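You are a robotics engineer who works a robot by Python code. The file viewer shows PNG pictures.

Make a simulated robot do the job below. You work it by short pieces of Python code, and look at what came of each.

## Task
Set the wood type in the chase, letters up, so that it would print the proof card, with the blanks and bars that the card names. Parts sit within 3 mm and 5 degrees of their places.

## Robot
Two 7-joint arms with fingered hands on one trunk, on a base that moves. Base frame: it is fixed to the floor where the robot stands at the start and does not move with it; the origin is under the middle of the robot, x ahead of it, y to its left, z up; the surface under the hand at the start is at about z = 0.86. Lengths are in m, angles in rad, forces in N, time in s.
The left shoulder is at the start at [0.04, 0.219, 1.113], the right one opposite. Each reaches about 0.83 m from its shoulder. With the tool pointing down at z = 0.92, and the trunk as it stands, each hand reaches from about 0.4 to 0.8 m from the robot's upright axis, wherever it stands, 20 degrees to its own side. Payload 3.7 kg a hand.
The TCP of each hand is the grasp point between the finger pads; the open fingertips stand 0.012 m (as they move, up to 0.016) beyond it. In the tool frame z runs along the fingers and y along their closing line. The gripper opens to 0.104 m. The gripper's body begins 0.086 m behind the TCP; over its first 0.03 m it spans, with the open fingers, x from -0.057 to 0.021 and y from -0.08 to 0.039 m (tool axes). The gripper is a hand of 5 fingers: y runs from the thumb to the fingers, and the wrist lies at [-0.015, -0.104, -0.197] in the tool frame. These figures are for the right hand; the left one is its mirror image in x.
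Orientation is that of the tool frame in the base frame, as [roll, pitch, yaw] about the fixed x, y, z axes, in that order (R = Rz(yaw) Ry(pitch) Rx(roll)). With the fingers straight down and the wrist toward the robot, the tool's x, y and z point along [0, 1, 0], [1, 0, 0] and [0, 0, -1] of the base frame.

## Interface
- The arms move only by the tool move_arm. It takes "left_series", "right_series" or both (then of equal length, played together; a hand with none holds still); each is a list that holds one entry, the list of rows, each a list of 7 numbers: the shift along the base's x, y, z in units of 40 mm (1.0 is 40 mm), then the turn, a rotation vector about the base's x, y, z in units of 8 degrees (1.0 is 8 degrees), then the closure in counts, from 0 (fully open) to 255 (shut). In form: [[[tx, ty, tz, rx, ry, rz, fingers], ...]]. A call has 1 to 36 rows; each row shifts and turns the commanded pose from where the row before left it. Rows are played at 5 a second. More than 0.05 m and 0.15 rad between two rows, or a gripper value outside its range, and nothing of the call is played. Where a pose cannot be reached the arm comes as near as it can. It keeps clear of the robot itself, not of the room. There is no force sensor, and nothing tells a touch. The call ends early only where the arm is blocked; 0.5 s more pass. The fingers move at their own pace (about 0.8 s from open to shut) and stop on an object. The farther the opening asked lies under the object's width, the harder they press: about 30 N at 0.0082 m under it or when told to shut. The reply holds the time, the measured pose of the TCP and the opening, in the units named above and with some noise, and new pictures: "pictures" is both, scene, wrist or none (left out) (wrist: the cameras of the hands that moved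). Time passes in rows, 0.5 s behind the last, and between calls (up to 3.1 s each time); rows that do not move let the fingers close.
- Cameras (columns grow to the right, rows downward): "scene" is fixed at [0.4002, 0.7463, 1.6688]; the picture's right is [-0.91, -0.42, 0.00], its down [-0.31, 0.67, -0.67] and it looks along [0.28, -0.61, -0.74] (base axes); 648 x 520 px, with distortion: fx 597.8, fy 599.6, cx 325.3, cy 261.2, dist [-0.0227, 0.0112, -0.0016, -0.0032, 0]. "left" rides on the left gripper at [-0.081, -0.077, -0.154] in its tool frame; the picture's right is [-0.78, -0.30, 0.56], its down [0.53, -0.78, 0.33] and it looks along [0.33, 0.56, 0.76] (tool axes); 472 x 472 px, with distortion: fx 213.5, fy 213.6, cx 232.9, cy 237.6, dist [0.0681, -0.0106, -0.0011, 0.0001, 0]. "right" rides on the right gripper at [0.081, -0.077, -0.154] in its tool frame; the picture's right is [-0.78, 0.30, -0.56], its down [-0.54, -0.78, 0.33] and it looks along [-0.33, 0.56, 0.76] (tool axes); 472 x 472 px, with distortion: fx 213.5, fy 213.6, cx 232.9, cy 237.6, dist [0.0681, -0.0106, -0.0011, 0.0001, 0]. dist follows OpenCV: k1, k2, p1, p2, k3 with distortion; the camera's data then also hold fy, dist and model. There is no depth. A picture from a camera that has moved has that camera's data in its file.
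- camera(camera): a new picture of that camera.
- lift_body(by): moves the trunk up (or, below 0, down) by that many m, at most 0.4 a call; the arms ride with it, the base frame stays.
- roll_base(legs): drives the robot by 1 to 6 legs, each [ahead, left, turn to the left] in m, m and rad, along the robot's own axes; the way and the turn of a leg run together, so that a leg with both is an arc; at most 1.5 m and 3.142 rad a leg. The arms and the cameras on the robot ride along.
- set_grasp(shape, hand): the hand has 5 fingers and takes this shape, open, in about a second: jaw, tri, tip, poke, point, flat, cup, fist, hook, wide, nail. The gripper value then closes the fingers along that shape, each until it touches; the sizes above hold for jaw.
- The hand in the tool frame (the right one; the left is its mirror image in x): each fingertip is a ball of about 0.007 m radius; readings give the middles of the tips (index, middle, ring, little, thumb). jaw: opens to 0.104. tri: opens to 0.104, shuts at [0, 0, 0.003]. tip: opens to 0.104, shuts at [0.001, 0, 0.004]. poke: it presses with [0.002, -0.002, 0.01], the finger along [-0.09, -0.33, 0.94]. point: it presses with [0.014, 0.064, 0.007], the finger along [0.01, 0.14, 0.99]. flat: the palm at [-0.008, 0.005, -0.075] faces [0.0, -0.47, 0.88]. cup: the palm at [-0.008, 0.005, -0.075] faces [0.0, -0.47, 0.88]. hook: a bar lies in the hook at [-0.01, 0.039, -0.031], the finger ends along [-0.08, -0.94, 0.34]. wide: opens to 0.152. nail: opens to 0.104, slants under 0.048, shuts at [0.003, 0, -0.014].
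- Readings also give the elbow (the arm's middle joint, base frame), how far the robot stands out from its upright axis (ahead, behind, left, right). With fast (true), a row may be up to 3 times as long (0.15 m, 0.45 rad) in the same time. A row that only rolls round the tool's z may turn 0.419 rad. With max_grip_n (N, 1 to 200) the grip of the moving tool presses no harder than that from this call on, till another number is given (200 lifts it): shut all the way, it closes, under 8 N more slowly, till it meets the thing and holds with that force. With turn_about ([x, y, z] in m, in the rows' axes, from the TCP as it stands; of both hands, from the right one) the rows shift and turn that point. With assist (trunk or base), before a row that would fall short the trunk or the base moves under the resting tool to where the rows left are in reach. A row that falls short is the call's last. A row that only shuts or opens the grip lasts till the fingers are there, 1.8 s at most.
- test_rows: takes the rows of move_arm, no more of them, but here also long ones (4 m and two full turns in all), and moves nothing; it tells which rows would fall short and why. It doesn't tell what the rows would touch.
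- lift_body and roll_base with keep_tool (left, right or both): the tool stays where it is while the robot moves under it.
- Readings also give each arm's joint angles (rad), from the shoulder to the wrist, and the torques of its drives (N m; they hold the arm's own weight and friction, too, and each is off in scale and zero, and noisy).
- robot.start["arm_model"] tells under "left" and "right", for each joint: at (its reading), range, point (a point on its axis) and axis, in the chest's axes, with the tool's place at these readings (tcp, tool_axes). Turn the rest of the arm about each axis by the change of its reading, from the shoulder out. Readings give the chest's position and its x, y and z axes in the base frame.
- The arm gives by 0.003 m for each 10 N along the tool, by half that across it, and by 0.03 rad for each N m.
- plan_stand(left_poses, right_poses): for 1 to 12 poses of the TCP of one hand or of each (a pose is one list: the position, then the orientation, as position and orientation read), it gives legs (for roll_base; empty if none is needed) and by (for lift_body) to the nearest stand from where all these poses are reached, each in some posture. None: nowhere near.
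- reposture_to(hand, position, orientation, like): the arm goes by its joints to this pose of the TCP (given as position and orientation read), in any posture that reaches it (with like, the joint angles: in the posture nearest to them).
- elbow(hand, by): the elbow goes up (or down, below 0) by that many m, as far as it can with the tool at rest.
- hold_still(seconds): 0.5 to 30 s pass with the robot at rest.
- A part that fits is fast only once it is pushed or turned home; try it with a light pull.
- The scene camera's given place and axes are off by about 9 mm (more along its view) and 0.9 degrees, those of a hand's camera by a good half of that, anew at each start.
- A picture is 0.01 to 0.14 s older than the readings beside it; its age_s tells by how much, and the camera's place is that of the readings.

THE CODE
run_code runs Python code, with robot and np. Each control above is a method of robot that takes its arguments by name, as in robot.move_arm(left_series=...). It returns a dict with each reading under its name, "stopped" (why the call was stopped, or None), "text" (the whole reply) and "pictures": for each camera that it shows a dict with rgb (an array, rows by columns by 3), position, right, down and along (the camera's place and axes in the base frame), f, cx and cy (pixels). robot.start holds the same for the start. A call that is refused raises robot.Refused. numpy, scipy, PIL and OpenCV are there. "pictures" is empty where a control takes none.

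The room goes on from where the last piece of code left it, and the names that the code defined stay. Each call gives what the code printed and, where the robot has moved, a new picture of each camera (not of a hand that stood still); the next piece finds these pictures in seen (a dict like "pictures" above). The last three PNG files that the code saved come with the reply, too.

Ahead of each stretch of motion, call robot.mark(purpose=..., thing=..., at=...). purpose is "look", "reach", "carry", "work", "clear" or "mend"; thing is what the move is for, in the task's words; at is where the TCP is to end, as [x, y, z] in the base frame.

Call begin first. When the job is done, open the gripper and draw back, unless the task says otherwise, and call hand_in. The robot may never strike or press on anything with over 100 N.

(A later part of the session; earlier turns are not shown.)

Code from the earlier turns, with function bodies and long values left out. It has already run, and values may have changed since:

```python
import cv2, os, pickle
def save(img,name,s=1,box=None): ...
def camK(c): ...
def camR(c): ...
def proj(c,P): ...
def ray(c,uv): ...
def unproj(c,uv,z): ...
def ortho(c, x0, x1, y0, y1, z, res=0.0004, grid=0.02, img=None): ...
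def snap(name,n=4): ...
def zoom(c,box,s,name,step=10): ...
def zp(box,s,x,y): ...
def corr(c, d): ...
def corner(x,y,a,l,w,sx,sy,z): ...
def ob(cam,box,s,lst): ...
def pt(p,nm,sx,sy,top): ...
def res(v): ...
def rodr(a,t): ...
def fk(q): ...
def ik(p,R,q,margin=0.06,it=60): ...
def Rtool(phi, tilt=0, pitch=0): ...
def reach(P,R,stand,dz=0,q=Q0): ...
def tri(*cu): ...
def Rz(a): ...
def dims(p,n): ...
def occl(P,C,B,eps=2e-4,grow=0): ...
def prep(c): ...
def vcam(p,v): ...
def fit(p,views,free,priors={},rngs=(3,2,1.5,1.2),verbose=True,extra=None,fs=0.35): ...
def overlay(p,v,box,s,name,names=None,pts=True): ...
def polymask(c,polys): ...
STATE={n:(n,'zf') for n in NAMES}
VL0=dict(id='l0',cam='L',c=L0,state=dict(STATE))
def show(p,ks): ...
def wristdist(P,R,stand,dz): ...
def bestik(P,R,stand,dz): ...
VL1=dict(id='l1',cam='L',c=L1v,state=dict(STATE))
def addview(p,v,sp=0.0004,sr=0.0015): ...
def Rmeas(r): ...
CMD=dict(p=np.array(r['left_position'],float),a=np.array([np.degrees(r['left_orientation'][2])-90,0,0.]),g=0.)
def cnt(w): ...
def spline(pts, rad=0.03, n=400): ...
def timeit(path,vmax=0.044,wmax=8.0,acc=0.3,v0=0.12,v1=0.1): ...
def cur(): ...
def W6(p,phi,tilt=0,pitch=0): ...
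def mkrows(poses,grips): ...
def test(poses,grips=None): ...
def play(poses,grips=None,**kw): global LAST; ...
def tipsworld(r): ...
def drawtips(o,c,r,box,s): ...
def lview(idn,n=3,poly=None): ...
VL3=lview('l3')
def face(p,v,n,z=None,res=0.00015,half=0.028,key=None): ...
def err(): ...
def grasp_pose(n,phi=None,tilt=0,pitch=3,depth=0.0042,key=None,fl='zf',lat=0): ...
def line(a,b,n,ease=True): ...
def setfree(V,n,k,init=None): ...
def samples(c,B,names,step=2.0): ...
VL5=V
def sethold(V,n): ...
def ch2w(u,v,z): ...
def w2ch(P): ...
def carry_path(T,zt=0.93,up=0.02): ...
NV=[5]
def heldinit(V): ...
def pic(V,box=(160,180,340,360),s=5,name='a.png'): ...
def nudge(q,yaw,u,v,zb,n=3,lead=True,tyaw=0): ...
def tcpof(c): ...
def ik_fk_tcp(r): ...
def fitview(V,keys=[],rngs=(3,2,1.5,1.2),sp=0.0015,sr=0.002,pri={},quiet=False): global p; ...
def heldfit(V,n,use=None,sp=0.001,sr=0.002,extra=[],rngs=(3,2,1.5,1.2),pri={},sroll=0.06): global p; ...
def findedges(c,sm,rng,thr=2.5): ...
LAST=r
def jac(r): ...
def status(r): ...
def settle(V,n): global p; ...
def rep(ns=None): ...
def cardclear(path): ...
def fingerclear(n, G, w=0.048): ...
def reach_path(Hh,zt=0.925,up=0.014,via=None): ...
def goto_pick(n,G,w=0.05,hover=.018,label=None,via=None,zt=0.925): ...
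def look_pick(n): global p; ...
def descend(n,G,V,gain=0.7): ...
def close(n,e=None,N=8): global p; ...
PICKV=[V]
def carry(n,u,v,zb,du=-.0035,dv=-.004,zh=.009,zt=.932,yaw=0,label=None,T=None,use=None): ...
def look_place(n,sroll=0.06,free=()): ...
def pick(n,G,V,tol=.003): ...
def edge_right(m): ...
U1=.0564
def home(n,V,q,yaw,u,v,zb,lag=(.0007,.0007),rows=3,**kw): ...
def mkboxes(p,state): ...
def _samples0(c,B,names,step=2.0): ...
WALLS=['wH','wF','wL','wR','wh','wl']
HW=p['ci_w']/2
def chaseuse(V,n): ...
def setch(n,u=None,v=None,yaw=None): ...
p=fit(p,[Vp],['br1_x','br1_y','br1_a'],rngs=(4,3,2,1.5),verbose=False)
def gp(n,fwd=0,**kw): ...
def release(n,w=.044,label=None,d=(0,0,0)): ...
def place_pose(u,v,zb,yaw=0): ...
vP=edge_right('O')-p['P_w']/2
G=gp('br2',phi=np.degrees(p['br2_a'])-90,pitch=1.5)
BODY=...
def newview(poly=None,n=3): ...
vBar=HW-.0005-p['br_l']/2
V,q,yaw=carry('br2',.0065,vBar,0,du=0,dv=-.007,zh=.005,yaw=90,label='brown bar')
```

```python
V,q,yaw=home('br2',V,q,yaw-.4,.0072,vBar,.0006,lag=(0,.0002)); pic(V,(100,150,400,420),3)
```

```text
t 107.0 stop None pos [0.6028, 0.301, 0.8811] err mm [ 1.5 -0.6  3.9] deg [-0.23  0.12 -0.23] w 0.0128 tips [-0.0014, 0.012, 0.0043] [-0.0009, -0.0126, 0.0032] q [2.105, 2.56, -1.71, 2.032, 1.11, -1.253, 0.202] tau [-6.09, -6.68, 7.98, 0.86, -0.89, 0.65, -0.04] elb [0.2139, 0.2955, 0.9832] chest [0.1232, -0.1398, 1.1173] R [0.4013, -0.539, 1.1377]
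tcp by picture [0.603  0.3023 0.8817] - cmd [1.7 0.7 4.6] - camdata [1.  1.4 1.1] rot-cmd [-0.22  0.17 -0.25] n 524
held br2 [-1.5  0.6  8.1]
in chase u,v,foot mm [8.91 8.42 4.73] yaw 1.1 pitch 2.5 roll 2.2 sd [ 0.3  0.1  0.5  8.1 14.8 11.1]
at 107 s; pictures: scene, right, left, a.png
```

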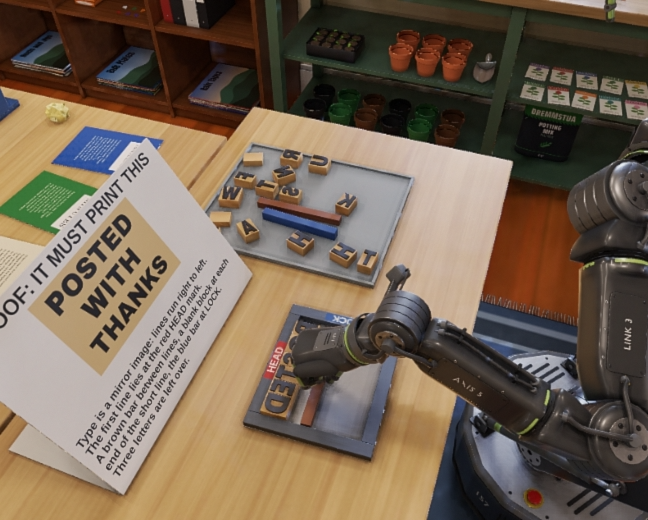

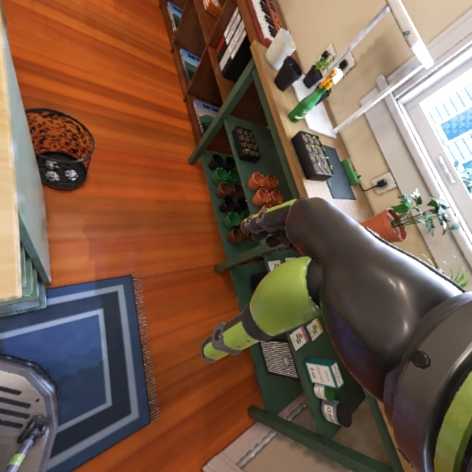

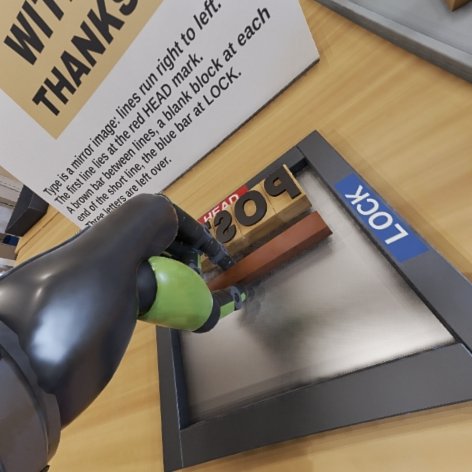

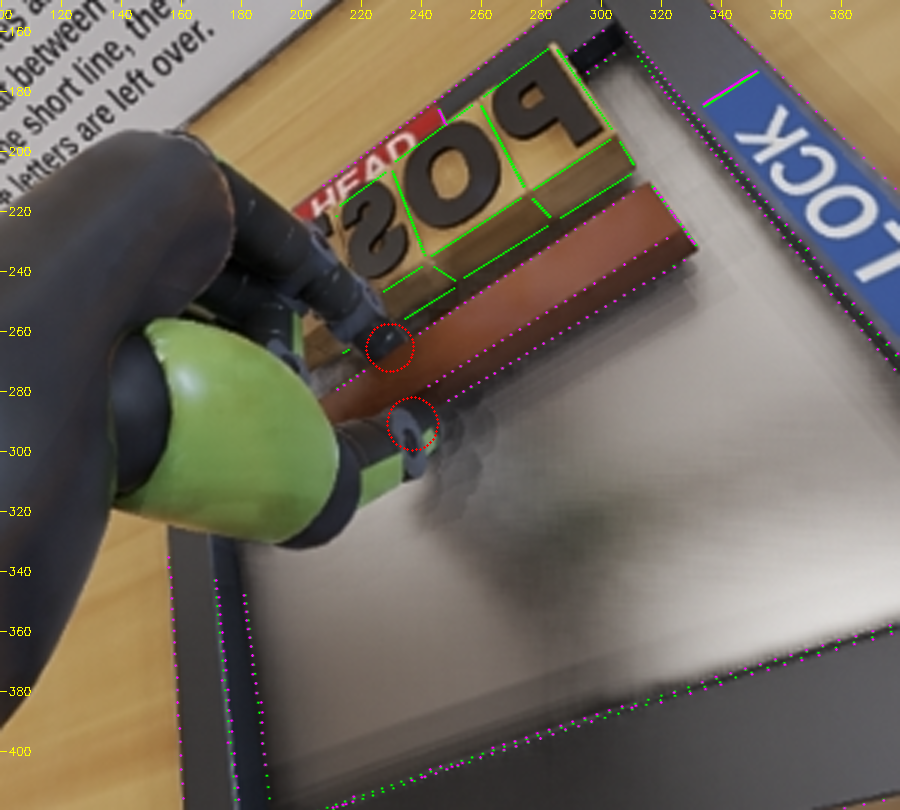

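```python
V=release('br2',w=.021,label='brown bar',d=(-.0005,0,-.0042)); pic(V,(100,150,400,420),3)
```

```text
t 108.7 stop None pos [0.6006, 0.3002, 0.8764] err mm [-0.2 -1.4  3.4] deg [-0.09 -0.09 -0.12] w 0.0125 tips [-0.0014, 0.012, 0.0043] [0.0002, -0.0131, 0.0028] q [2.03, 2.557, -1.73, 2.037, 1.124, -1.175, 0.239] tau [-5.43, -5.36, 5.86, -0.1, -0.28, 0.47, -0.05] elb [0.207, 0.3038, 0.9976] chest [0.1228, -0.1383, 1.1179] R [0.4014, -0.5395, 1.1378]
t 109.8 stop None pos [0.6006, 0.3018, 0.8756] err mm [-0.2  0.2  2.6] deg [-0.09 -0.09 -0.17] w 0.0186 tips [-0.001, 0.014, 0.0039] [-0.0009, -0.0155, 0.002] q [2.03, 2.56, -1.731, 2.035, 1.124, -1.173, 0.236] tau [-5.5, -5.36, 6.33, 0.32, -0.43, 0.61, 0.0] elb [0.207, 0.3038, 0.9976] chest [0.1225, -0.1386, 1.118] R [0.4011, -0.5397, 1.1377]
tcp by picture [0.6011 0.302  0.8758] - cmd [0.3 0.4 2.8] - camdata [ 1.3  0.7 -0.4] rot-cmd [-0.26  0.   -0.28] n 523
br2 u 6.6 (14.5..-1.4) v 8.6 (93.6..-76.4) yaw 0.3
at 110 s; pictures: scene, left, a.png
```

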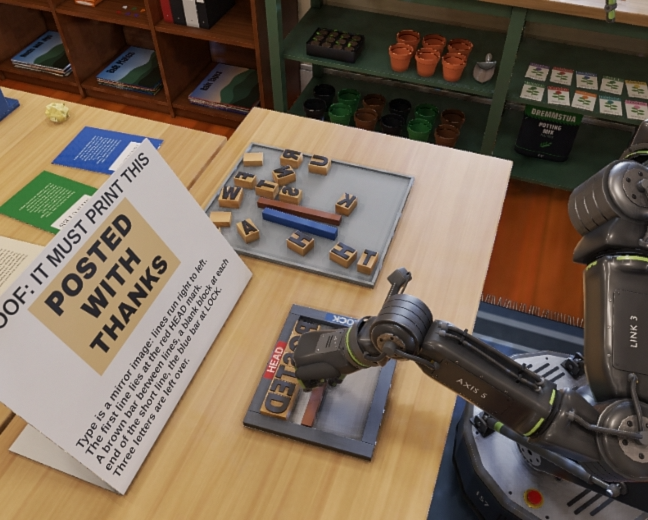

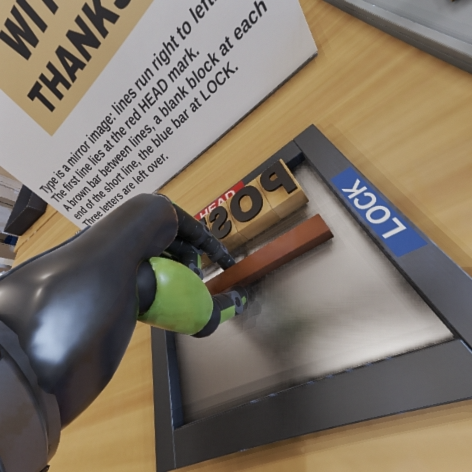

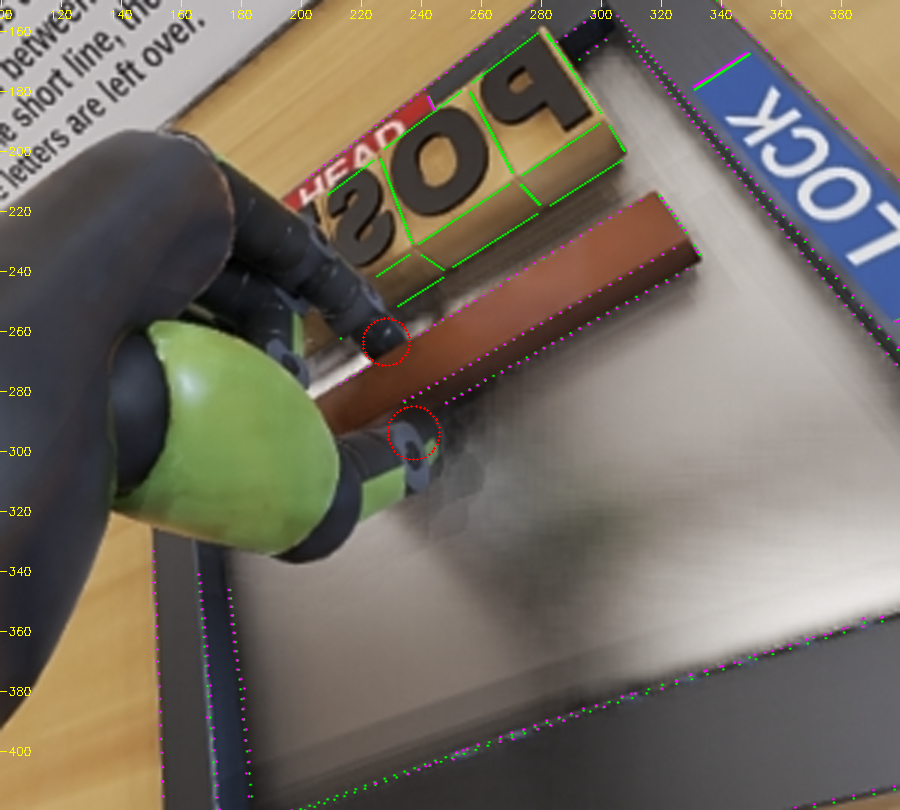

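```python
def chpose(u,v,z,a=None):
    P=ch2w(u,v,0); P[2]=z; return np.r_[P,CMD['a'] if a is None else a]
a=cur(); u0,v0,_=w2ch(a[:3]); print(u0,v0)
ang=np.array([7.5,0,0.])
w1=timeit(spline([a,chpose(u0,v0,.896),chpose(-.033,.0085,.896,ang),chpose(-.033,.0085,.8775,ang)],rad=.006),vmax=.014,acc=.6,v0=.3,v1=.3)
w2=line(w1[-1],chpose(-.0058,.0085,.8775,ang),5)
path=np.vstack([w1,w2]); print(len(w1),test(path)['text'].split('\n')[0])
robot.mark(purpose="work",thing="brown bar: push it up to the first line",at=path[-1][:3].tolist())
play(np.vstack([a,path]),cnt(.026))
def look_chase(ns,init={},box=(100,150,400,420),rngs=(4,3,2,1.5,1.2)):
    global p
    for n,kw in init.items(): setch(n,**kw)
    V=newview(); V['use']=WALLS; fitview(V); e0=V['e']; V['use']=list(ns); ks=[STATE[n][0]+s for n in ns for s in('_x','_y','_a')]
    p=fit(p,[V],ks,{k:(p[k],.0015 if k[-1]!='a' else .02) for k in ks},rngs=rngs,verbose=False); V['e']={'q':np.concatenate([e0['q'],V['e']['q']])}; V['use']=WALLS
    rep(ns); print('tcp in chase',(w2ch(V['tcp'])*1000).round(1)); pic(V,box,3); return V
V=look_chase(['br2','P','O','S2'],dict(br2=dict(u=.028)))
```

```text
0.005790744305141995 0.009527098573801001
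7 every row is in reach
t 113.3 stop None pos [0.5883, 0.2988, 0.8789] err mm [-1.1 -0.2  1.4] deg [ 0.03 -0.2  -0.27] w 0.0266 tips [-0.0008, 0.0163, 0.0029] [0.0002, -0.0212, 0.0031] q [0.995, 2.463, -1.693, 2.061, 1.332, -0.335, 0.614] tau [-4.15, 4.63, 6.66, -3.27, -0.55, 0.87, 0.12] elb [0.2426, 0.3063, 1.2415] chest [0.1225, -0.1387, 1.1192] R [0.4013, -0.5394, 1.1379]
tcp by picture [0.5888 0.2998 0.8781] - cmd [-0.7  0.7  0.6] - camdata [1.2 1.2 0.1] rot-cmd [ 0.08 -0.21 -0.3 ] n 488
br2 u 29.1 (37.0..21.2) v 8.5 (93.5..-76.5) yaw 0.0
P u 56.5 (76.4..36.5) v -62.6 (-49.3..-76.0) yaw 0.2
O u 57.4 (77.4..37.5) v -31.7 (-14.1..-49.2) yaw -0.2
S2 u 55.5 (75.5..35.6) v -1.5 (11.0..-13.9) yaw 0.0
tcp in chase [-6.4  9.3 16.1]
at 113 s; pictures: scene, left, a.png
```

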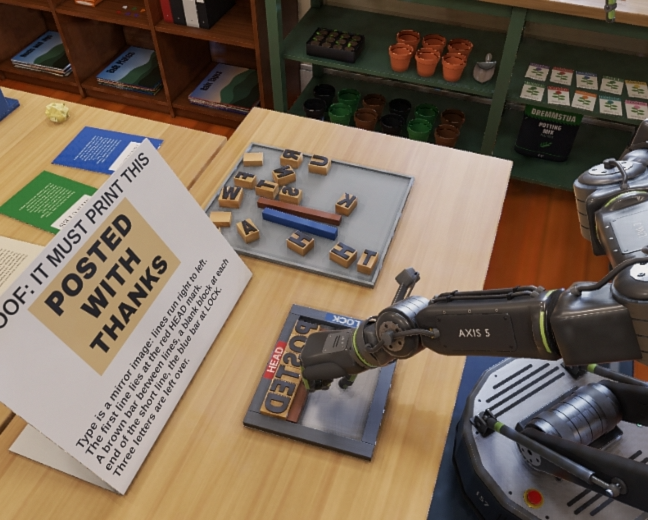

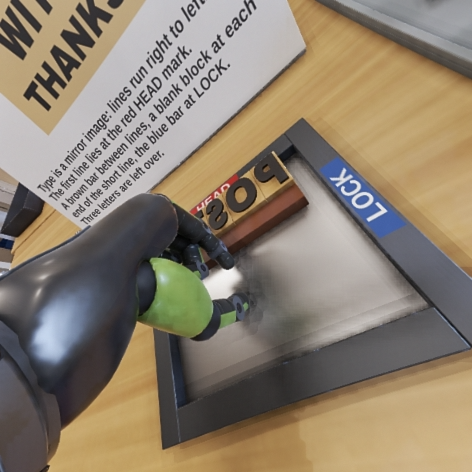

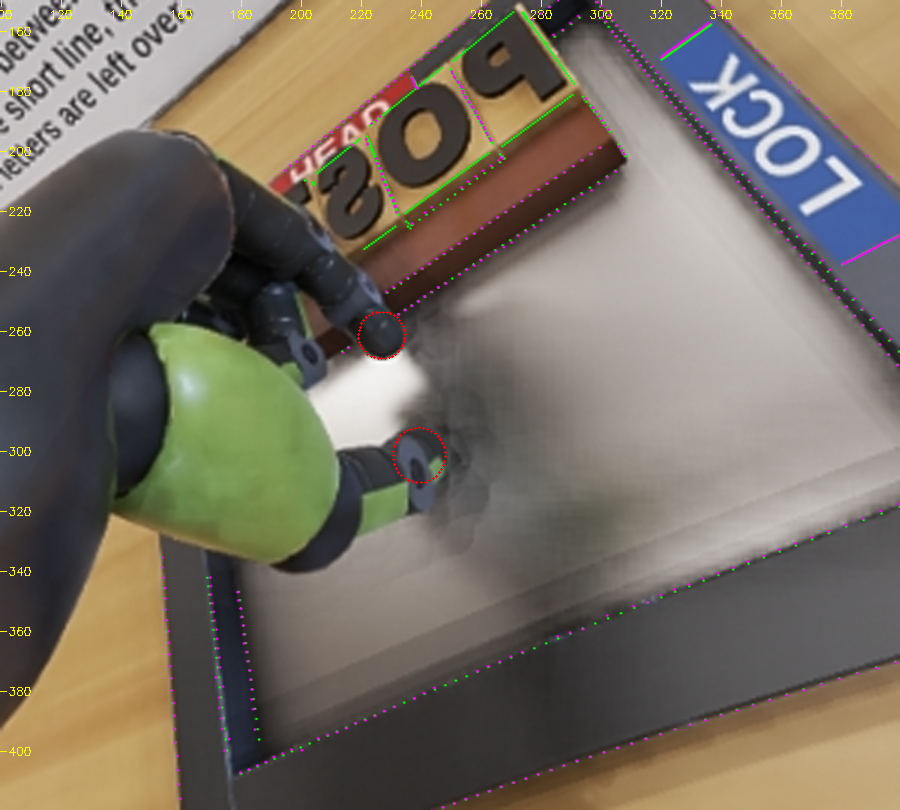

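```python
setch('O',u=.0567); setch('S2',u=.0567)
def reach_path(Hh,zt=0.925,up=0.014,via=None,back=0):
    a0=cur(); a=a0.copy(); a[:3]+=Rz(p['c_a'])@[-back,0,back*.3]
    b=a.copy(); b[2]=max(zt,a[2]+.002); d=Hh.copy(); d[2]=max(zt,Hh[2]+.002)
    pts=([a0] if back else [])+[a,b]+([via] if via is not None else [])+[d,Hh]
    rad=([.003] if back else [])+[max(.002,b[2]-a[2]-up)]+([.1] if via is not None else [])+[.03]
    return timeit(spline(pts,rad=rad),v0=.04 if back else .12)
def goto_pick(n,G,w=0.05,hover=.018,label=None,via=None,zt=0.925,back=0,up=.014):
    Hh=G+[0,0,hover,0,0,0]; path=reach_path(Hh,via=via,zt=zt,back=back,up=up); cc=cardclear(path); t=test(np.vstack([path,G]))['text']
    print(len(path),'card',cc,t.split('\n')[0])
    assert t.startswith('every row') and cc[0]>0.008
    robot.mark(purpose="reach",thing=label or "wood type letter "+n[0],at=G[:3].tolist())
    g0=CMD['g']; z0=CMD['p'][2]; k=int(np.argmax(path[:,2]>max(z0+.016,.9)))+1
    r=play(path,[g0 if i<k else cnt(w) for i in range(len(path))])
    return look_pick(n)
G=gp('B1',pitch=2.5); print(G.round(4))
V=goto_pick('B1',G,w=.05,hover=.023,label='blank block',back=.006,up=.022,zt=.93)
```

```text
[ 0.9268  0.0619  0.8806 23.3958  0.      2.5   ]
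14 card (0.001, 10, 6) every row is in reach
Traceback (most recent call last):
  File "code59", line 18, in <module>
    V=goto_pick('B1',G,w=.05,hover=.023,label='blank block',back=.006,up=.022,zt=.93)
  File "code59", line 12, in goto_pick
    assert t.startswith('every row') and cc[0]>0.008
           ^^^^^^^^^^^^^^^^^^^^^^^^^^^^^^^^^^^^^^^^^
AssertionError
at 113 s; pictures: scene
```

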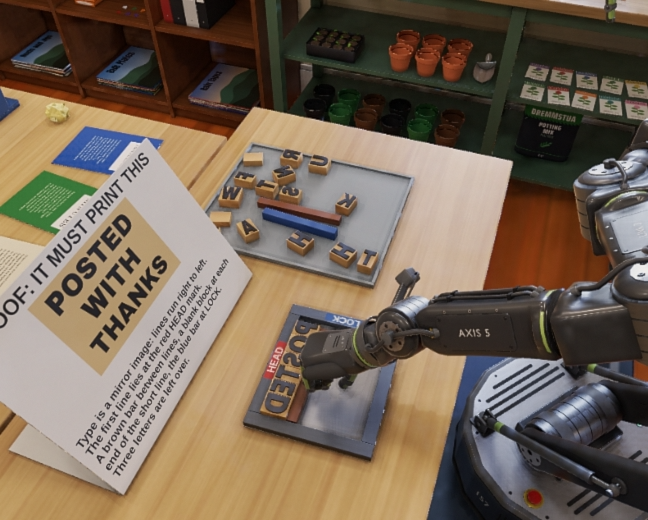

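```python
def viapt(A,Bq,xy=(.76,.05),z=.93):
    f=np.linalg.norm(np.array(xy)-A[:2]); f=f/(f+np.linalg.norm(np.array(xy)-Bq[:2])); w=A+(Bq-A)*f; w[:2]=xy; w[2]=z; return w
def carry_path(T,zt=0.93,up=0.02,via=None):
    a=cur(); b=a.copy(); b[2]=zt; d=T.copy(); d[2]=zt
    if via is None: return timeit(spline([a,b,d,T],rad=[zt-a[2]-up,zt-T[2]-up]))
    return timeit(spline([a,b,viapt(a,T,via,zt),d,T],rad=[zt-a[2]-up,.1,zt-T[2]-up]))
def carry(n,u,v,zb,du=-.0035,dv=-.004,zh=.009,zt=.932,yaw=0,label=None,via=None,up=.024):
    T=place_pose(u+du,v+dv,zh,yaw)
    path=carry_path(T,zt,up,via); cc=cardclear(path); t=test(np.vstack([path,place_pose(u,v,zb,yaw)]))['text']; print(len(path),'card',cc,t.split('\n')[0],T[3:].round(1))
    assert t.startswith('every row') and cc[0]>0.008
    robot.mark(purpose="carry",thing=label or "wood type letter "+n[0],at=place_pose(u,v,zb,yaw)[:3].tolist())
    play(path,255); return look_place(n)
V=goto_pick('B1',G,w=.05,hover=.023,label='blank block',back=.006,up=.022,zt=.93,via=viapt(cur(),G))
```

```text
15 card (0.034, 11, 6) every row is in reach
t 117.7 stop None pos [0.9275, 0.061, 0.9053] err mm [ 0.7 -0.9  1.7] deg [-0.07  0.16 -0.35] w 0.0491 tips [-0.0004, 0.0317, 0.0038] [0.0, -0.033, 0.0032] q [1.028, 1.086, -0.728, 1.145, 0.649, -1.354, 0.932] tau [10.81, 5.63, 7.15, 1.05, -0.67, 0.51, -0.01] elb [0.5591, 0.1577, 1.0405] chest [0.1261, -0.1384, 1.1165] R [0.4018, -0.54, 1.1331]
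tcp by picture [0.9286 0.0601 0.906 ] - cmd [ 1.8 -1.7  2.4] - camdata [ 0.9 -0.   0.8] rot-cmd [ 0.04  0.19 -0.48] n 458
B1 moved by fit [ 0.2 -0.4 -0.1]
at 118 s; pictures: scene, right, left, a.png
```

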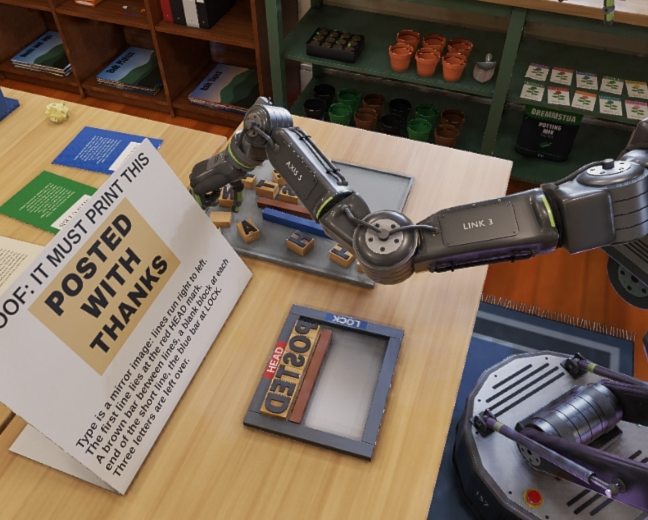

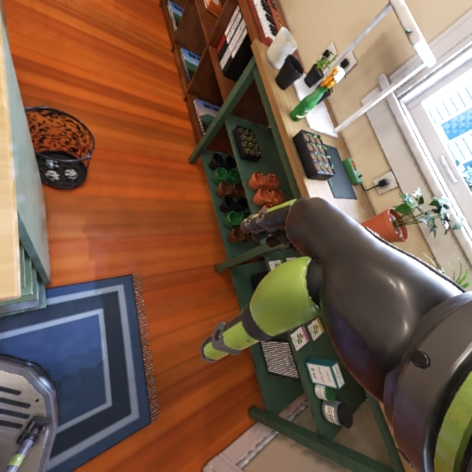

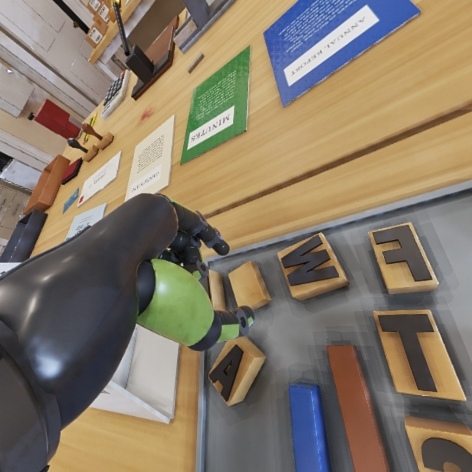

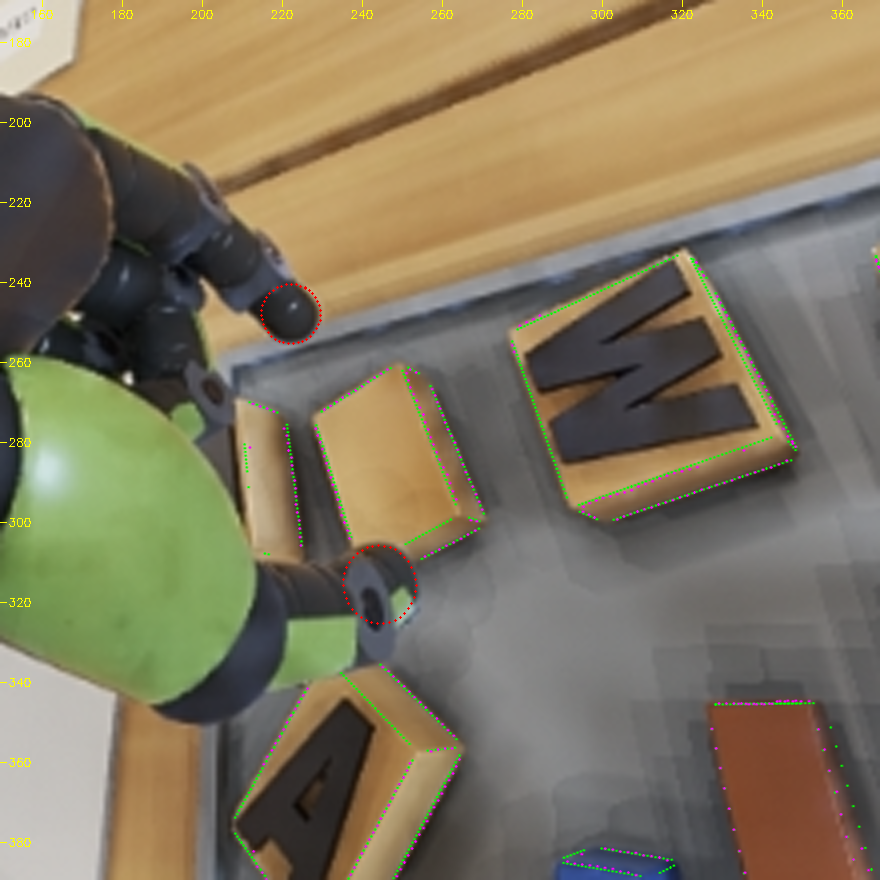

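```python
VB1=V; far=['W','I','B1','A','F','T1']; VB1['use']=far+['blue','br1','S1']
ks=[n+s for n in far for s in('_x','_y','_a')]+['W_w','I_w','B_w','A_w','hB']
vs=[VB1,VL3,VL5,PICKV[0],VL1,VL0]; old=[v.get('use') for v in vs]
for v in vs[1:]: v['use']=[n for n in far if n in v['state']]
p=fit(p,vs,ks,rngs=(2,1.5,1.2),verbose=False); show(p,ks[-5:]); print('row2',sum(p[k+'_w'] for k in 'BWITHB'))
for v,u in zip(vs,old): v['use']=u
V=pick('B1',gp('B1',-.0005,pitch=2.5),VB1); pic(V,name='c.png')
UB=-.0195; vB=HW-.0003-p['B_w']/2
V,q,yaw=carry('B1',UB,vB,0,du=0,dv=-.0055,zh=.005,label='blank block',via=(.76,.05),up=.028); print(vB)
```

```text
W_w 40.1±0.4, I_w 15.6±0.2, B_w 27.9±0.2, A_w 27.6±0.2, hB 13.9±0.1
row2 0.16889772740399162
t 119.1 stop None pos [0.9252, 0.0637, 0.8779] err mm [ 0.1  1.  -0.8] deg [-0.11  0.27 -0.15] w 0.0492 tips [-0.0004, 0.0317, 0.0038] [0.0, -0.033, 0.0032] q [0.958, 1.094, -0.724, 1.152, 0.658, -1.297, 0.958] tau [9.41, 5.25, 6.24, 0.87, -0.79, 0.53, -0.04] elb [0.5543, 0.1634, 1.0316] chest [0.1258, -0.1384, 1.1166] R [0.4017, -0.5401, 1.1331]
tcp by picture [0.9255 0.0638 0.8795] - cmd [0.4 1.  0.7] - camdata [1.1 0.4 0. ] rot-cmd [-0.18  0.31 -0.25] n 563
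off the grasp pose (tool x,y; up) mm [ 2.4  0.  -1. ]
t 120.8 stop None pos [0.9234, 0.0641, 0.8789] err mm [-1.7  1.4  0.2] deg [-0.12  0.45 -0.32] w 0.0371 tips [-0.0005, 0.0228, 0.0046] [-0.0002, -0.0269, 0.0034] q [0.96, 1.091, -0.726, 1.148, 0.658, -1.299, 0.955] tau [8.95, 6.05, 6.2, 0.62, -0.72, 0.52, 0.02] elb [0.5517, 0.1629, 1.0324] chest [0.1248, -0.1386, 1.1173] R [0.4017, -0.54, 1.1331]
tcp by picture [0.9254 0.0628 0.8795] - cmd [0.3 0.1 0.7] - camdata [ 1.4 -1.4 -0.2] rot-cmd [-0.09  0.44 -0.32] n 483
held B1 [-2.2 -1.2  7.3]
yaw to hand 0.3
17 card (0.033, 2, 6) every row is in reach [6.9 0.1 2.1]
t 125.9 stop None pos [0.5697, 0.3659, 0.8813] err mm [ 1.7  1.2 -0. ] deg [-0.03  0.02 -0.18] w 0.0356 tips [-0.0002, 0.0224, 0.0043] [-0.0002, -0.0269, 0.0034] q [-0.635, 0.503, 1.637, 1.88, 1.016, -1.587, -0.264] tau [-4.79, 8.13, 5.57, 2.11, -0.02, 0.79, 0.1] elb [0.2476, 0.2466, 0.8967] chest [0.1239, -0.1375, 1.1188] R [0.4009, -0.5387, 1.1328]
tcp by picture [0.5693 0.3648 0.8805] - cmd [ 1.3  0.2 -0.8] - camdata [ 1.1 -1.  -1.5] rot-cmd [-0.13  0.05 -0.49] n 261
held B1 [-2.7 -1.1  7.2]
in chase u,v,foot mm [-18.09  73.63   4.32] yaw -0.7 pitch 0.0 roll -3.2 sd [ 0.3  0.3  0.4 10.  11.3 14.6]
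0.07970770874230497
at 126 s; pictures: scene, left, c.png, a.png
```

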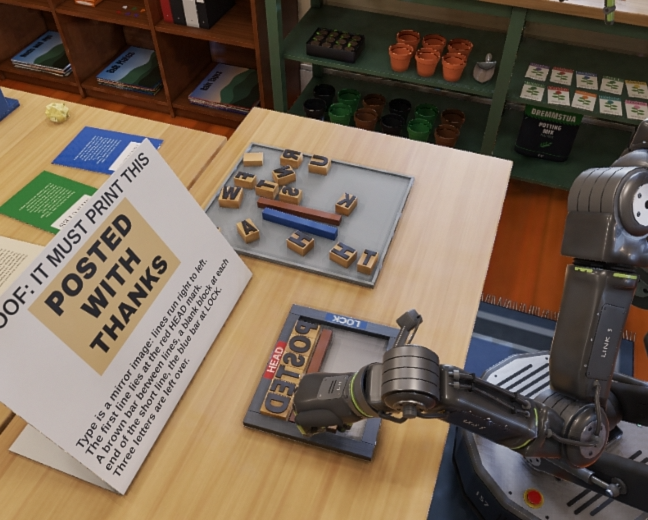

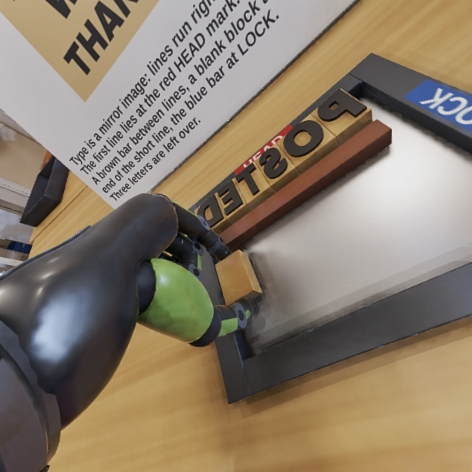

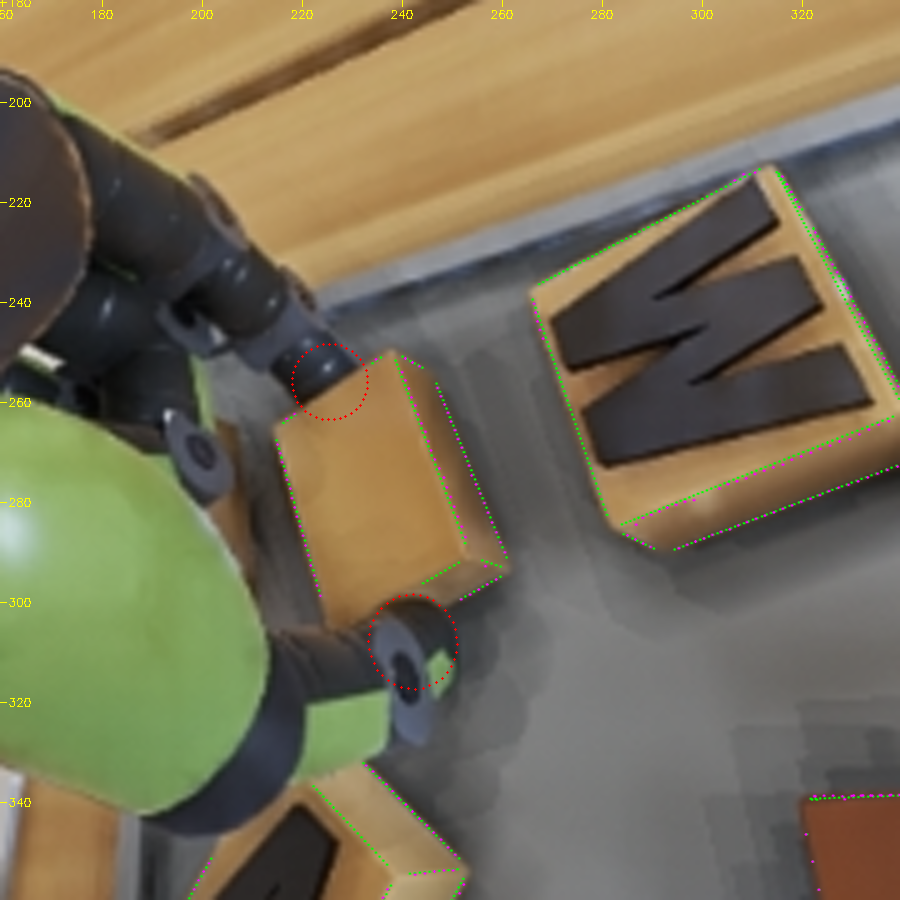

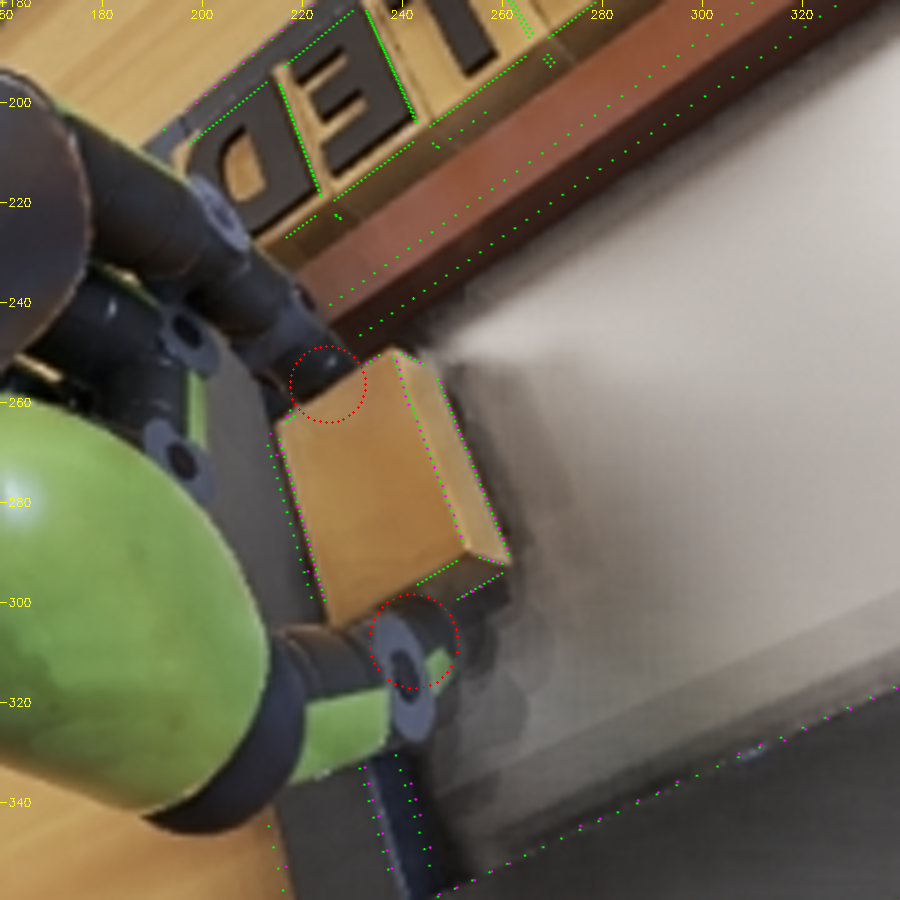

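```python
V,q,yaw=home('B1',V,q,yaw,-.019,vB,.001,lag=(0,.0005))
```

```text
t 127.0 stop None pos [0.568, 0.3714, 0.8814] err mm [0.4 0.2 3.8] deg [-0.08  0.01 -0.18] w 0.0356 tips [-0.0008, 0.0234, 0.0036] [-0.0003, -0.0267, 0.0026] q [-0.641, 0.511, 1.646, 1.857, 1.025, -1.585, -0.278] tau [-5.68, 7.79, 6.0, 2.76, -0.58, 1.02, -0.09] elb [0.2488, 0.2513, 0.8993] chest [0.124, -0.1379, 1.1188] R [0.4018, -0.5384, 1.1386]
tcp by picture [0.5688 0.3725 0.8805] - cmd [1.2 1.2 2.9] - camdata [1.1 0.4 0.1] rot-cmd [-0.19 -0.07 -0.44] n 330
held B1 [-3.9 -1.4  7. ]
in chase u,v,foot mm [-17.93  80.13   4.59] yaw -0.5 pitch -0.1 roll -4.7 sd [ 0.3  0.3  0.5  9.9 11.3 14.2]
at 127 s; pictures: scene, right, left, a.png
```

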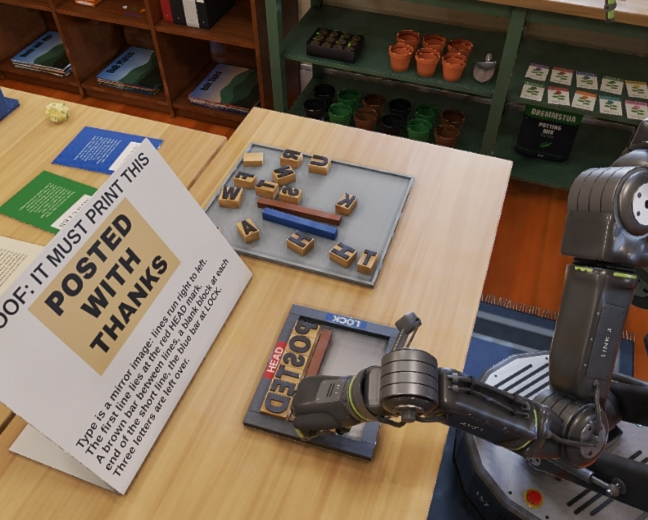

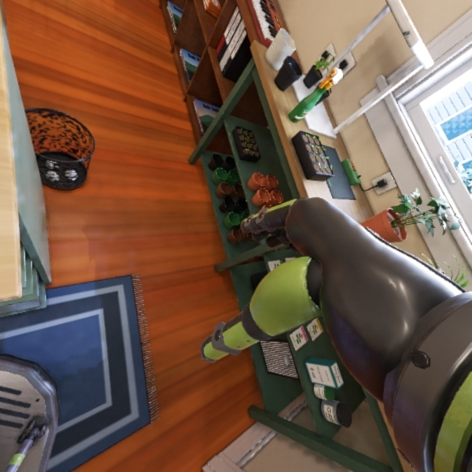

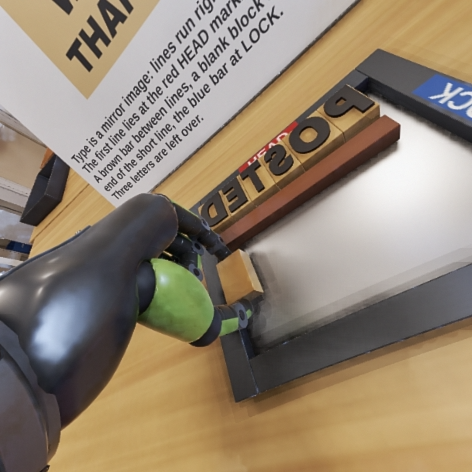

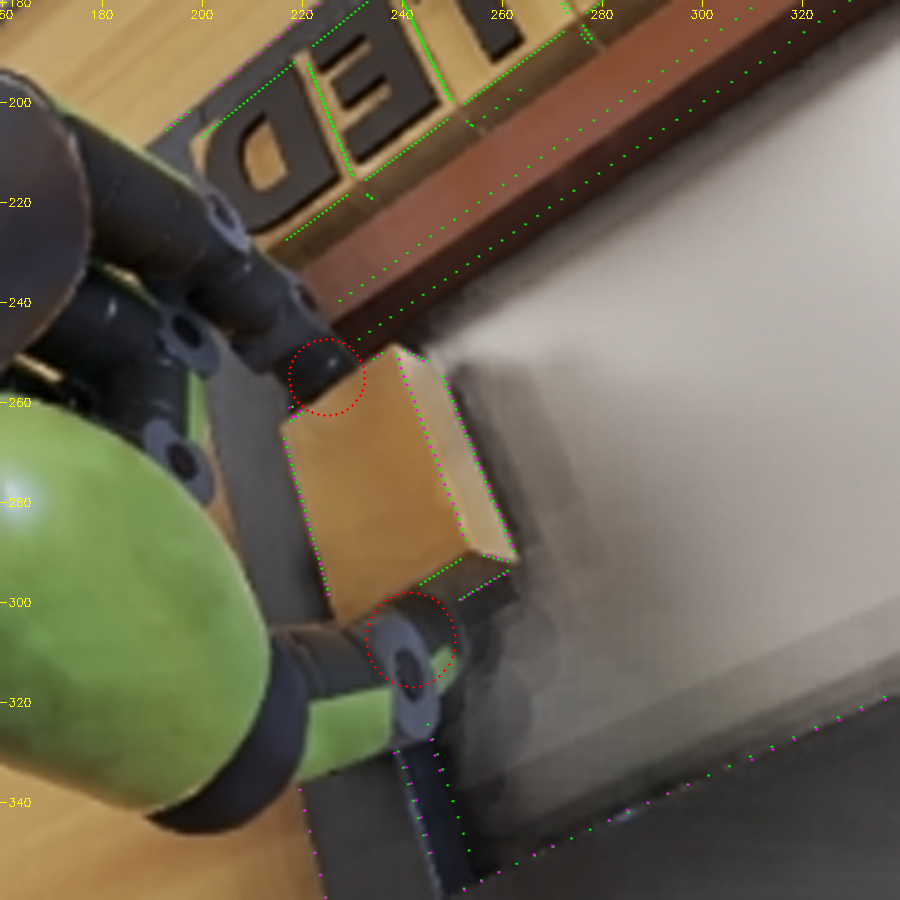

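```python
V=release('B1',w=.044,label='blank block',d=(-.0005,-.001,-.0035))
```

```text
t 127.4 stop None pos [0.568, 0.3713, 0.878] err mm [0.8 1.1 3.9] deg [-0.08  0.01 -0.18] w 0.0355 tips [-0.0008, 0.0234, 0.0036] [-0.0003, -0.0267, 0.0026] q [-0.637, 0.504, 1.641, 1.861, 1.019, -1.58, -0.279] tau [-4.89, 7.48, 5.58, 2.65, -0.25, 0.87, -0.04] elb [0.2481, 0.2506, 0.898] chest [0.1239, -0.1378, 1.1188] R [0.4018, -0.5381, 1.1382]
t 128.5 stop None pos [0.5678, 0.3711, 0.8778] err mm [0.6 0.9 3.7] deg [-0.03  0.02 -0.01] w 0.0433 tips [-0.0005, 0.0264, 0.0046] [-0.0003, -0.0301, 0.0036] q [-0.635, 0.501, 1.637, 1.859, 1.016, -1.574, -0.283] tau [-5.69, 6.99, 4.11, 1.32, 0.01, 0.33, -0.03] elb [0.2477, 0.2475, 0.8995] chest [0.1225, -0.138, 1.1189] R [0.4007, -0.5374, 1.1331]
tcp by picture [0.5669 0.3703 0.8781] - cmd [-0.4  0.1  4. ] - camdata [ 0.2 -0.6  0.7] rot-cmd [-0.02 -0.12 -0.3 ] n 213
B1 u -18.6 (1.3..-38.5) v 79.0 (93.0..65.0) yaw -1.6
at 129 s; pictures: scene, right, left, a.png
```

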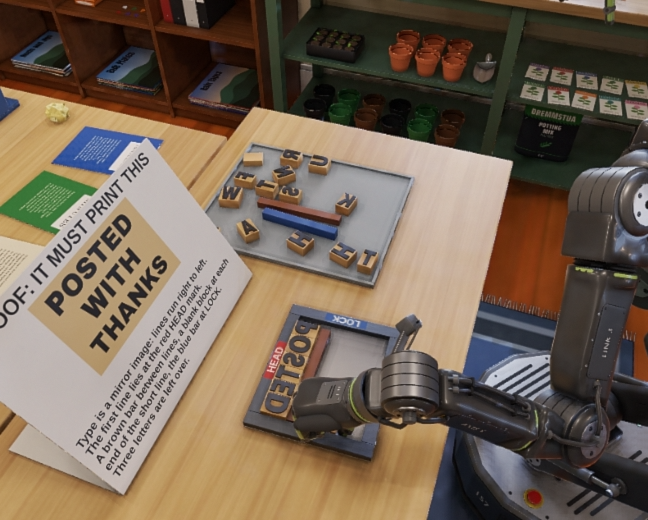

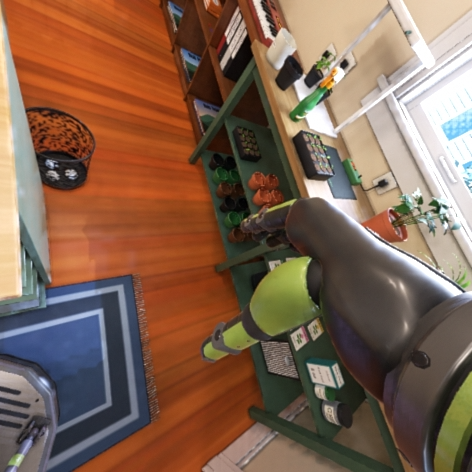

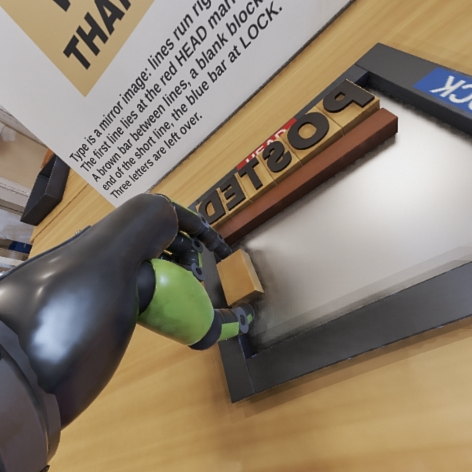

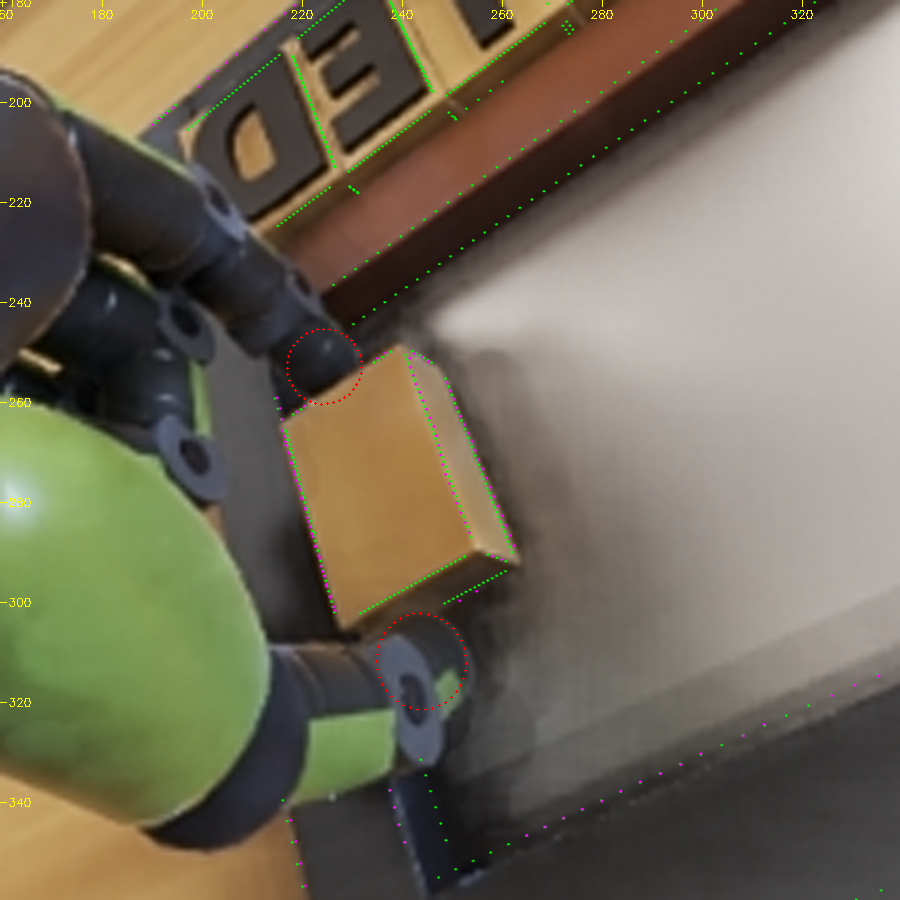

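```python
robot.mark(purpose="clear",thing="blank block",at=(CMD['p']+[0,0,0.09]).tolist())
r=robot.lift_body(by=0.09); LAST=r; CMD['p']=CMD['p']+[0,0,.09]; status(r); print(r['trunk travel left (down, up)'])
V=look_chase(['B1','br2'],box=(150,150,450,450))
```

```text
t 130.2 stop None pos [0.5692, 0.3713, 0.963] err mm [ 2.   1.1 -1.1] deg [-0.22  0.17 -0.06] w 0.0444 tips [-0.0001, 0.0289, 0.0042] [-0.0003, -0.0301, 0.0036] q [-0.63, 0.496, 1.632, 1.855, 1.012, -1.571, -0.29] tau [-5.6, 8.53, 6.15, 3.33, 0.15, 0.69, 0.02] elb [0.2455, 0.2474, 0.9903] chest [0.1251, -0.1383, 1.2099] R [0.402, -0.5397, 1.2229]
[-0.44, 0.031]
tcp by picture [0.5689 0.3717 0.9622] - cmd [ 1.7  1.5 -1.9] - camdata [ 0.6  1.3 -1.6] rot-cmd [-0.07  0.04 -0.29] n 438
B1 u -17.7 (2.2..-37.6) v 79.6 (93.5..65.6) yaw -0.7
br2 u 27.9 (35.8..20.0) v 8.2 (93.2..-76.8) yaw -0.8
tcp in chase [-16.7  83.2 100.2]
at 130 s; pictures: scene, right, left, a.png
```

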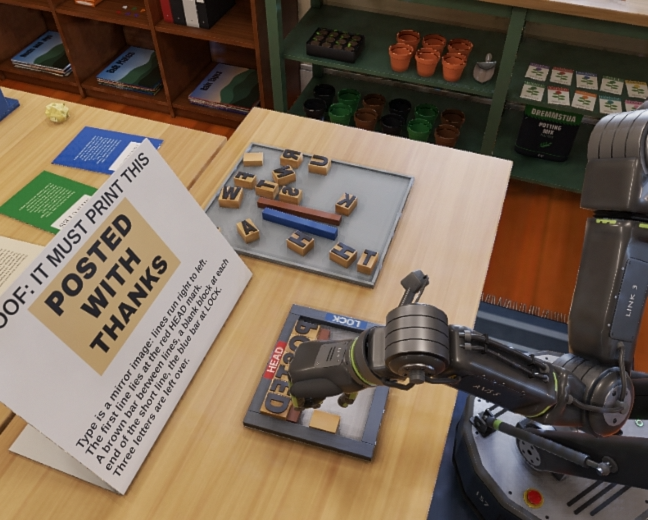

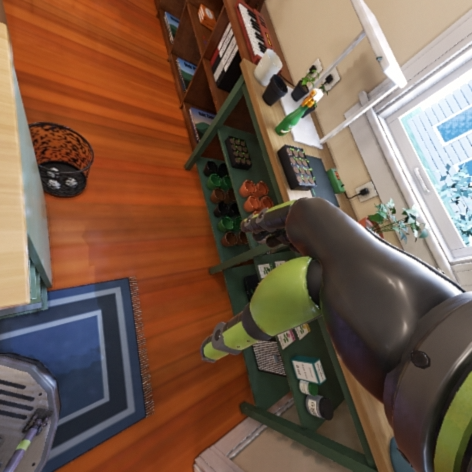

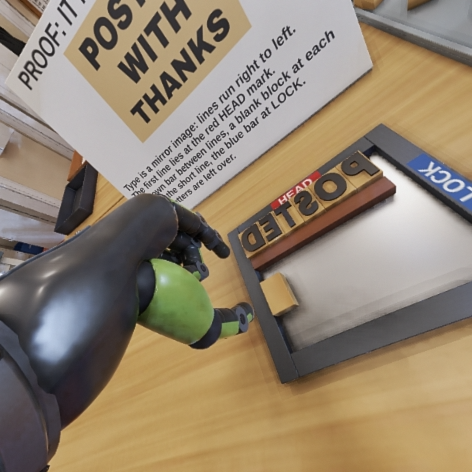

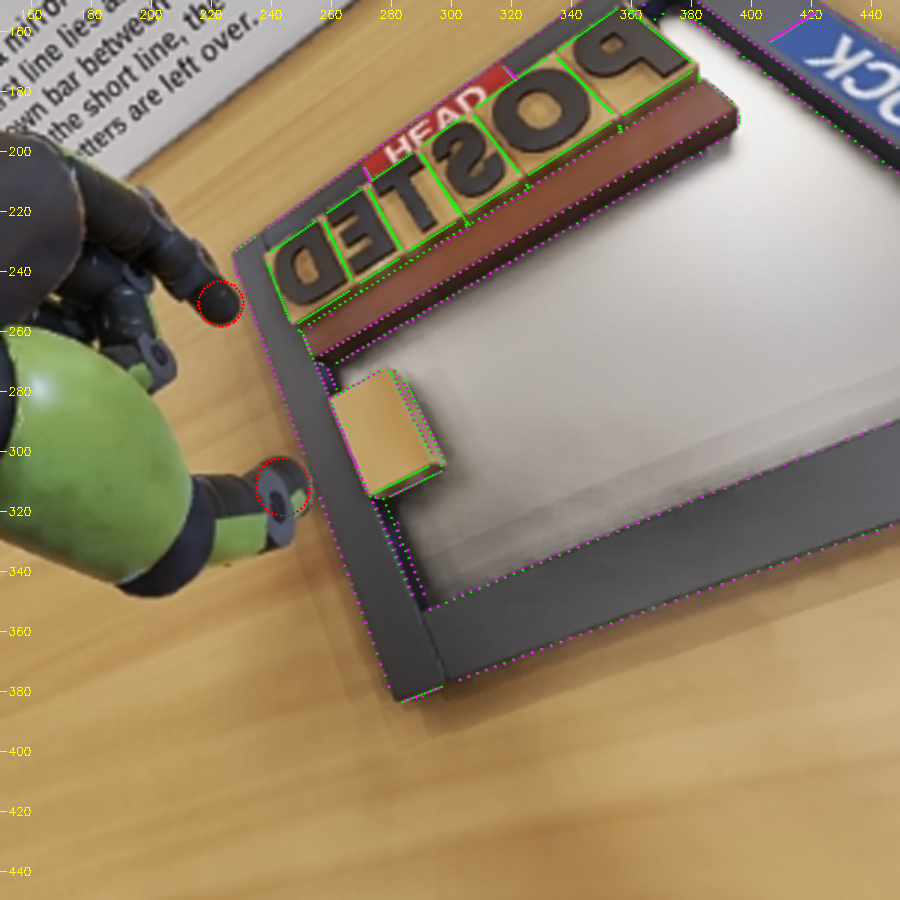

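```python
def goto_direct(n,G,pts,w=.05,hover=.018,label=None,rad=.05):
    Hh=G+[0,0,hover,0,0,0]; path=timeit(spline([cur()]+pts+[Hh],rad=rad)); cc=cardclear(path); t=test(np.vstack([path,G]))['text']
    print(len(path),'card',cc,t.split('\n')[0]); assert t.startswith('every row') and cc[0]>0.008
    robot.mark(purpose="reach",thing=label or "wood type letter "+n[0],at=G[:3].tolist())
    play(path,cnt(w)); return look_pick(n)
G=gp('H1',pitch=3); V=goto_direct('H1',G,[G+[0,0,.06,0,0,0]])
```

```text
12 card (0.077, 11, 6) every row is in reach
t 133.6 stop None pos [0.7563, 0.0587, 0.9035] err mm [ 0.1 -0.9 -1. ] deg [ 0.2   0.12 -0.19] w 0.0487 tips [0.0, 0.0317, 0.0033] [0.0002, -0.0331, 0.003] q [-0.138, 0.756, 0.508, 1.892, 0.644, -1.335, 0.241] tau [3.46, 8.94, 6.52, 3.46, -0.32, 0.78, 0.06] elb [0.4018, 0.2072, 0.9808] chest [0.1252, -0.1384, 1.2097] R [0.402, -0.5386, 1.2235]
tcp by picture [0.7572 0.0597 0.9051] - cmd [1.  0.1 0.6] - camdata [ 0.1  0.7 -0.1] rot-cmd [ 0.23  0.17 -0.3 ] n 1187
H1 moved by fit [ 0.2 -0.3 -0.3]
at 134 s; pictures: scene, left, a.png
```

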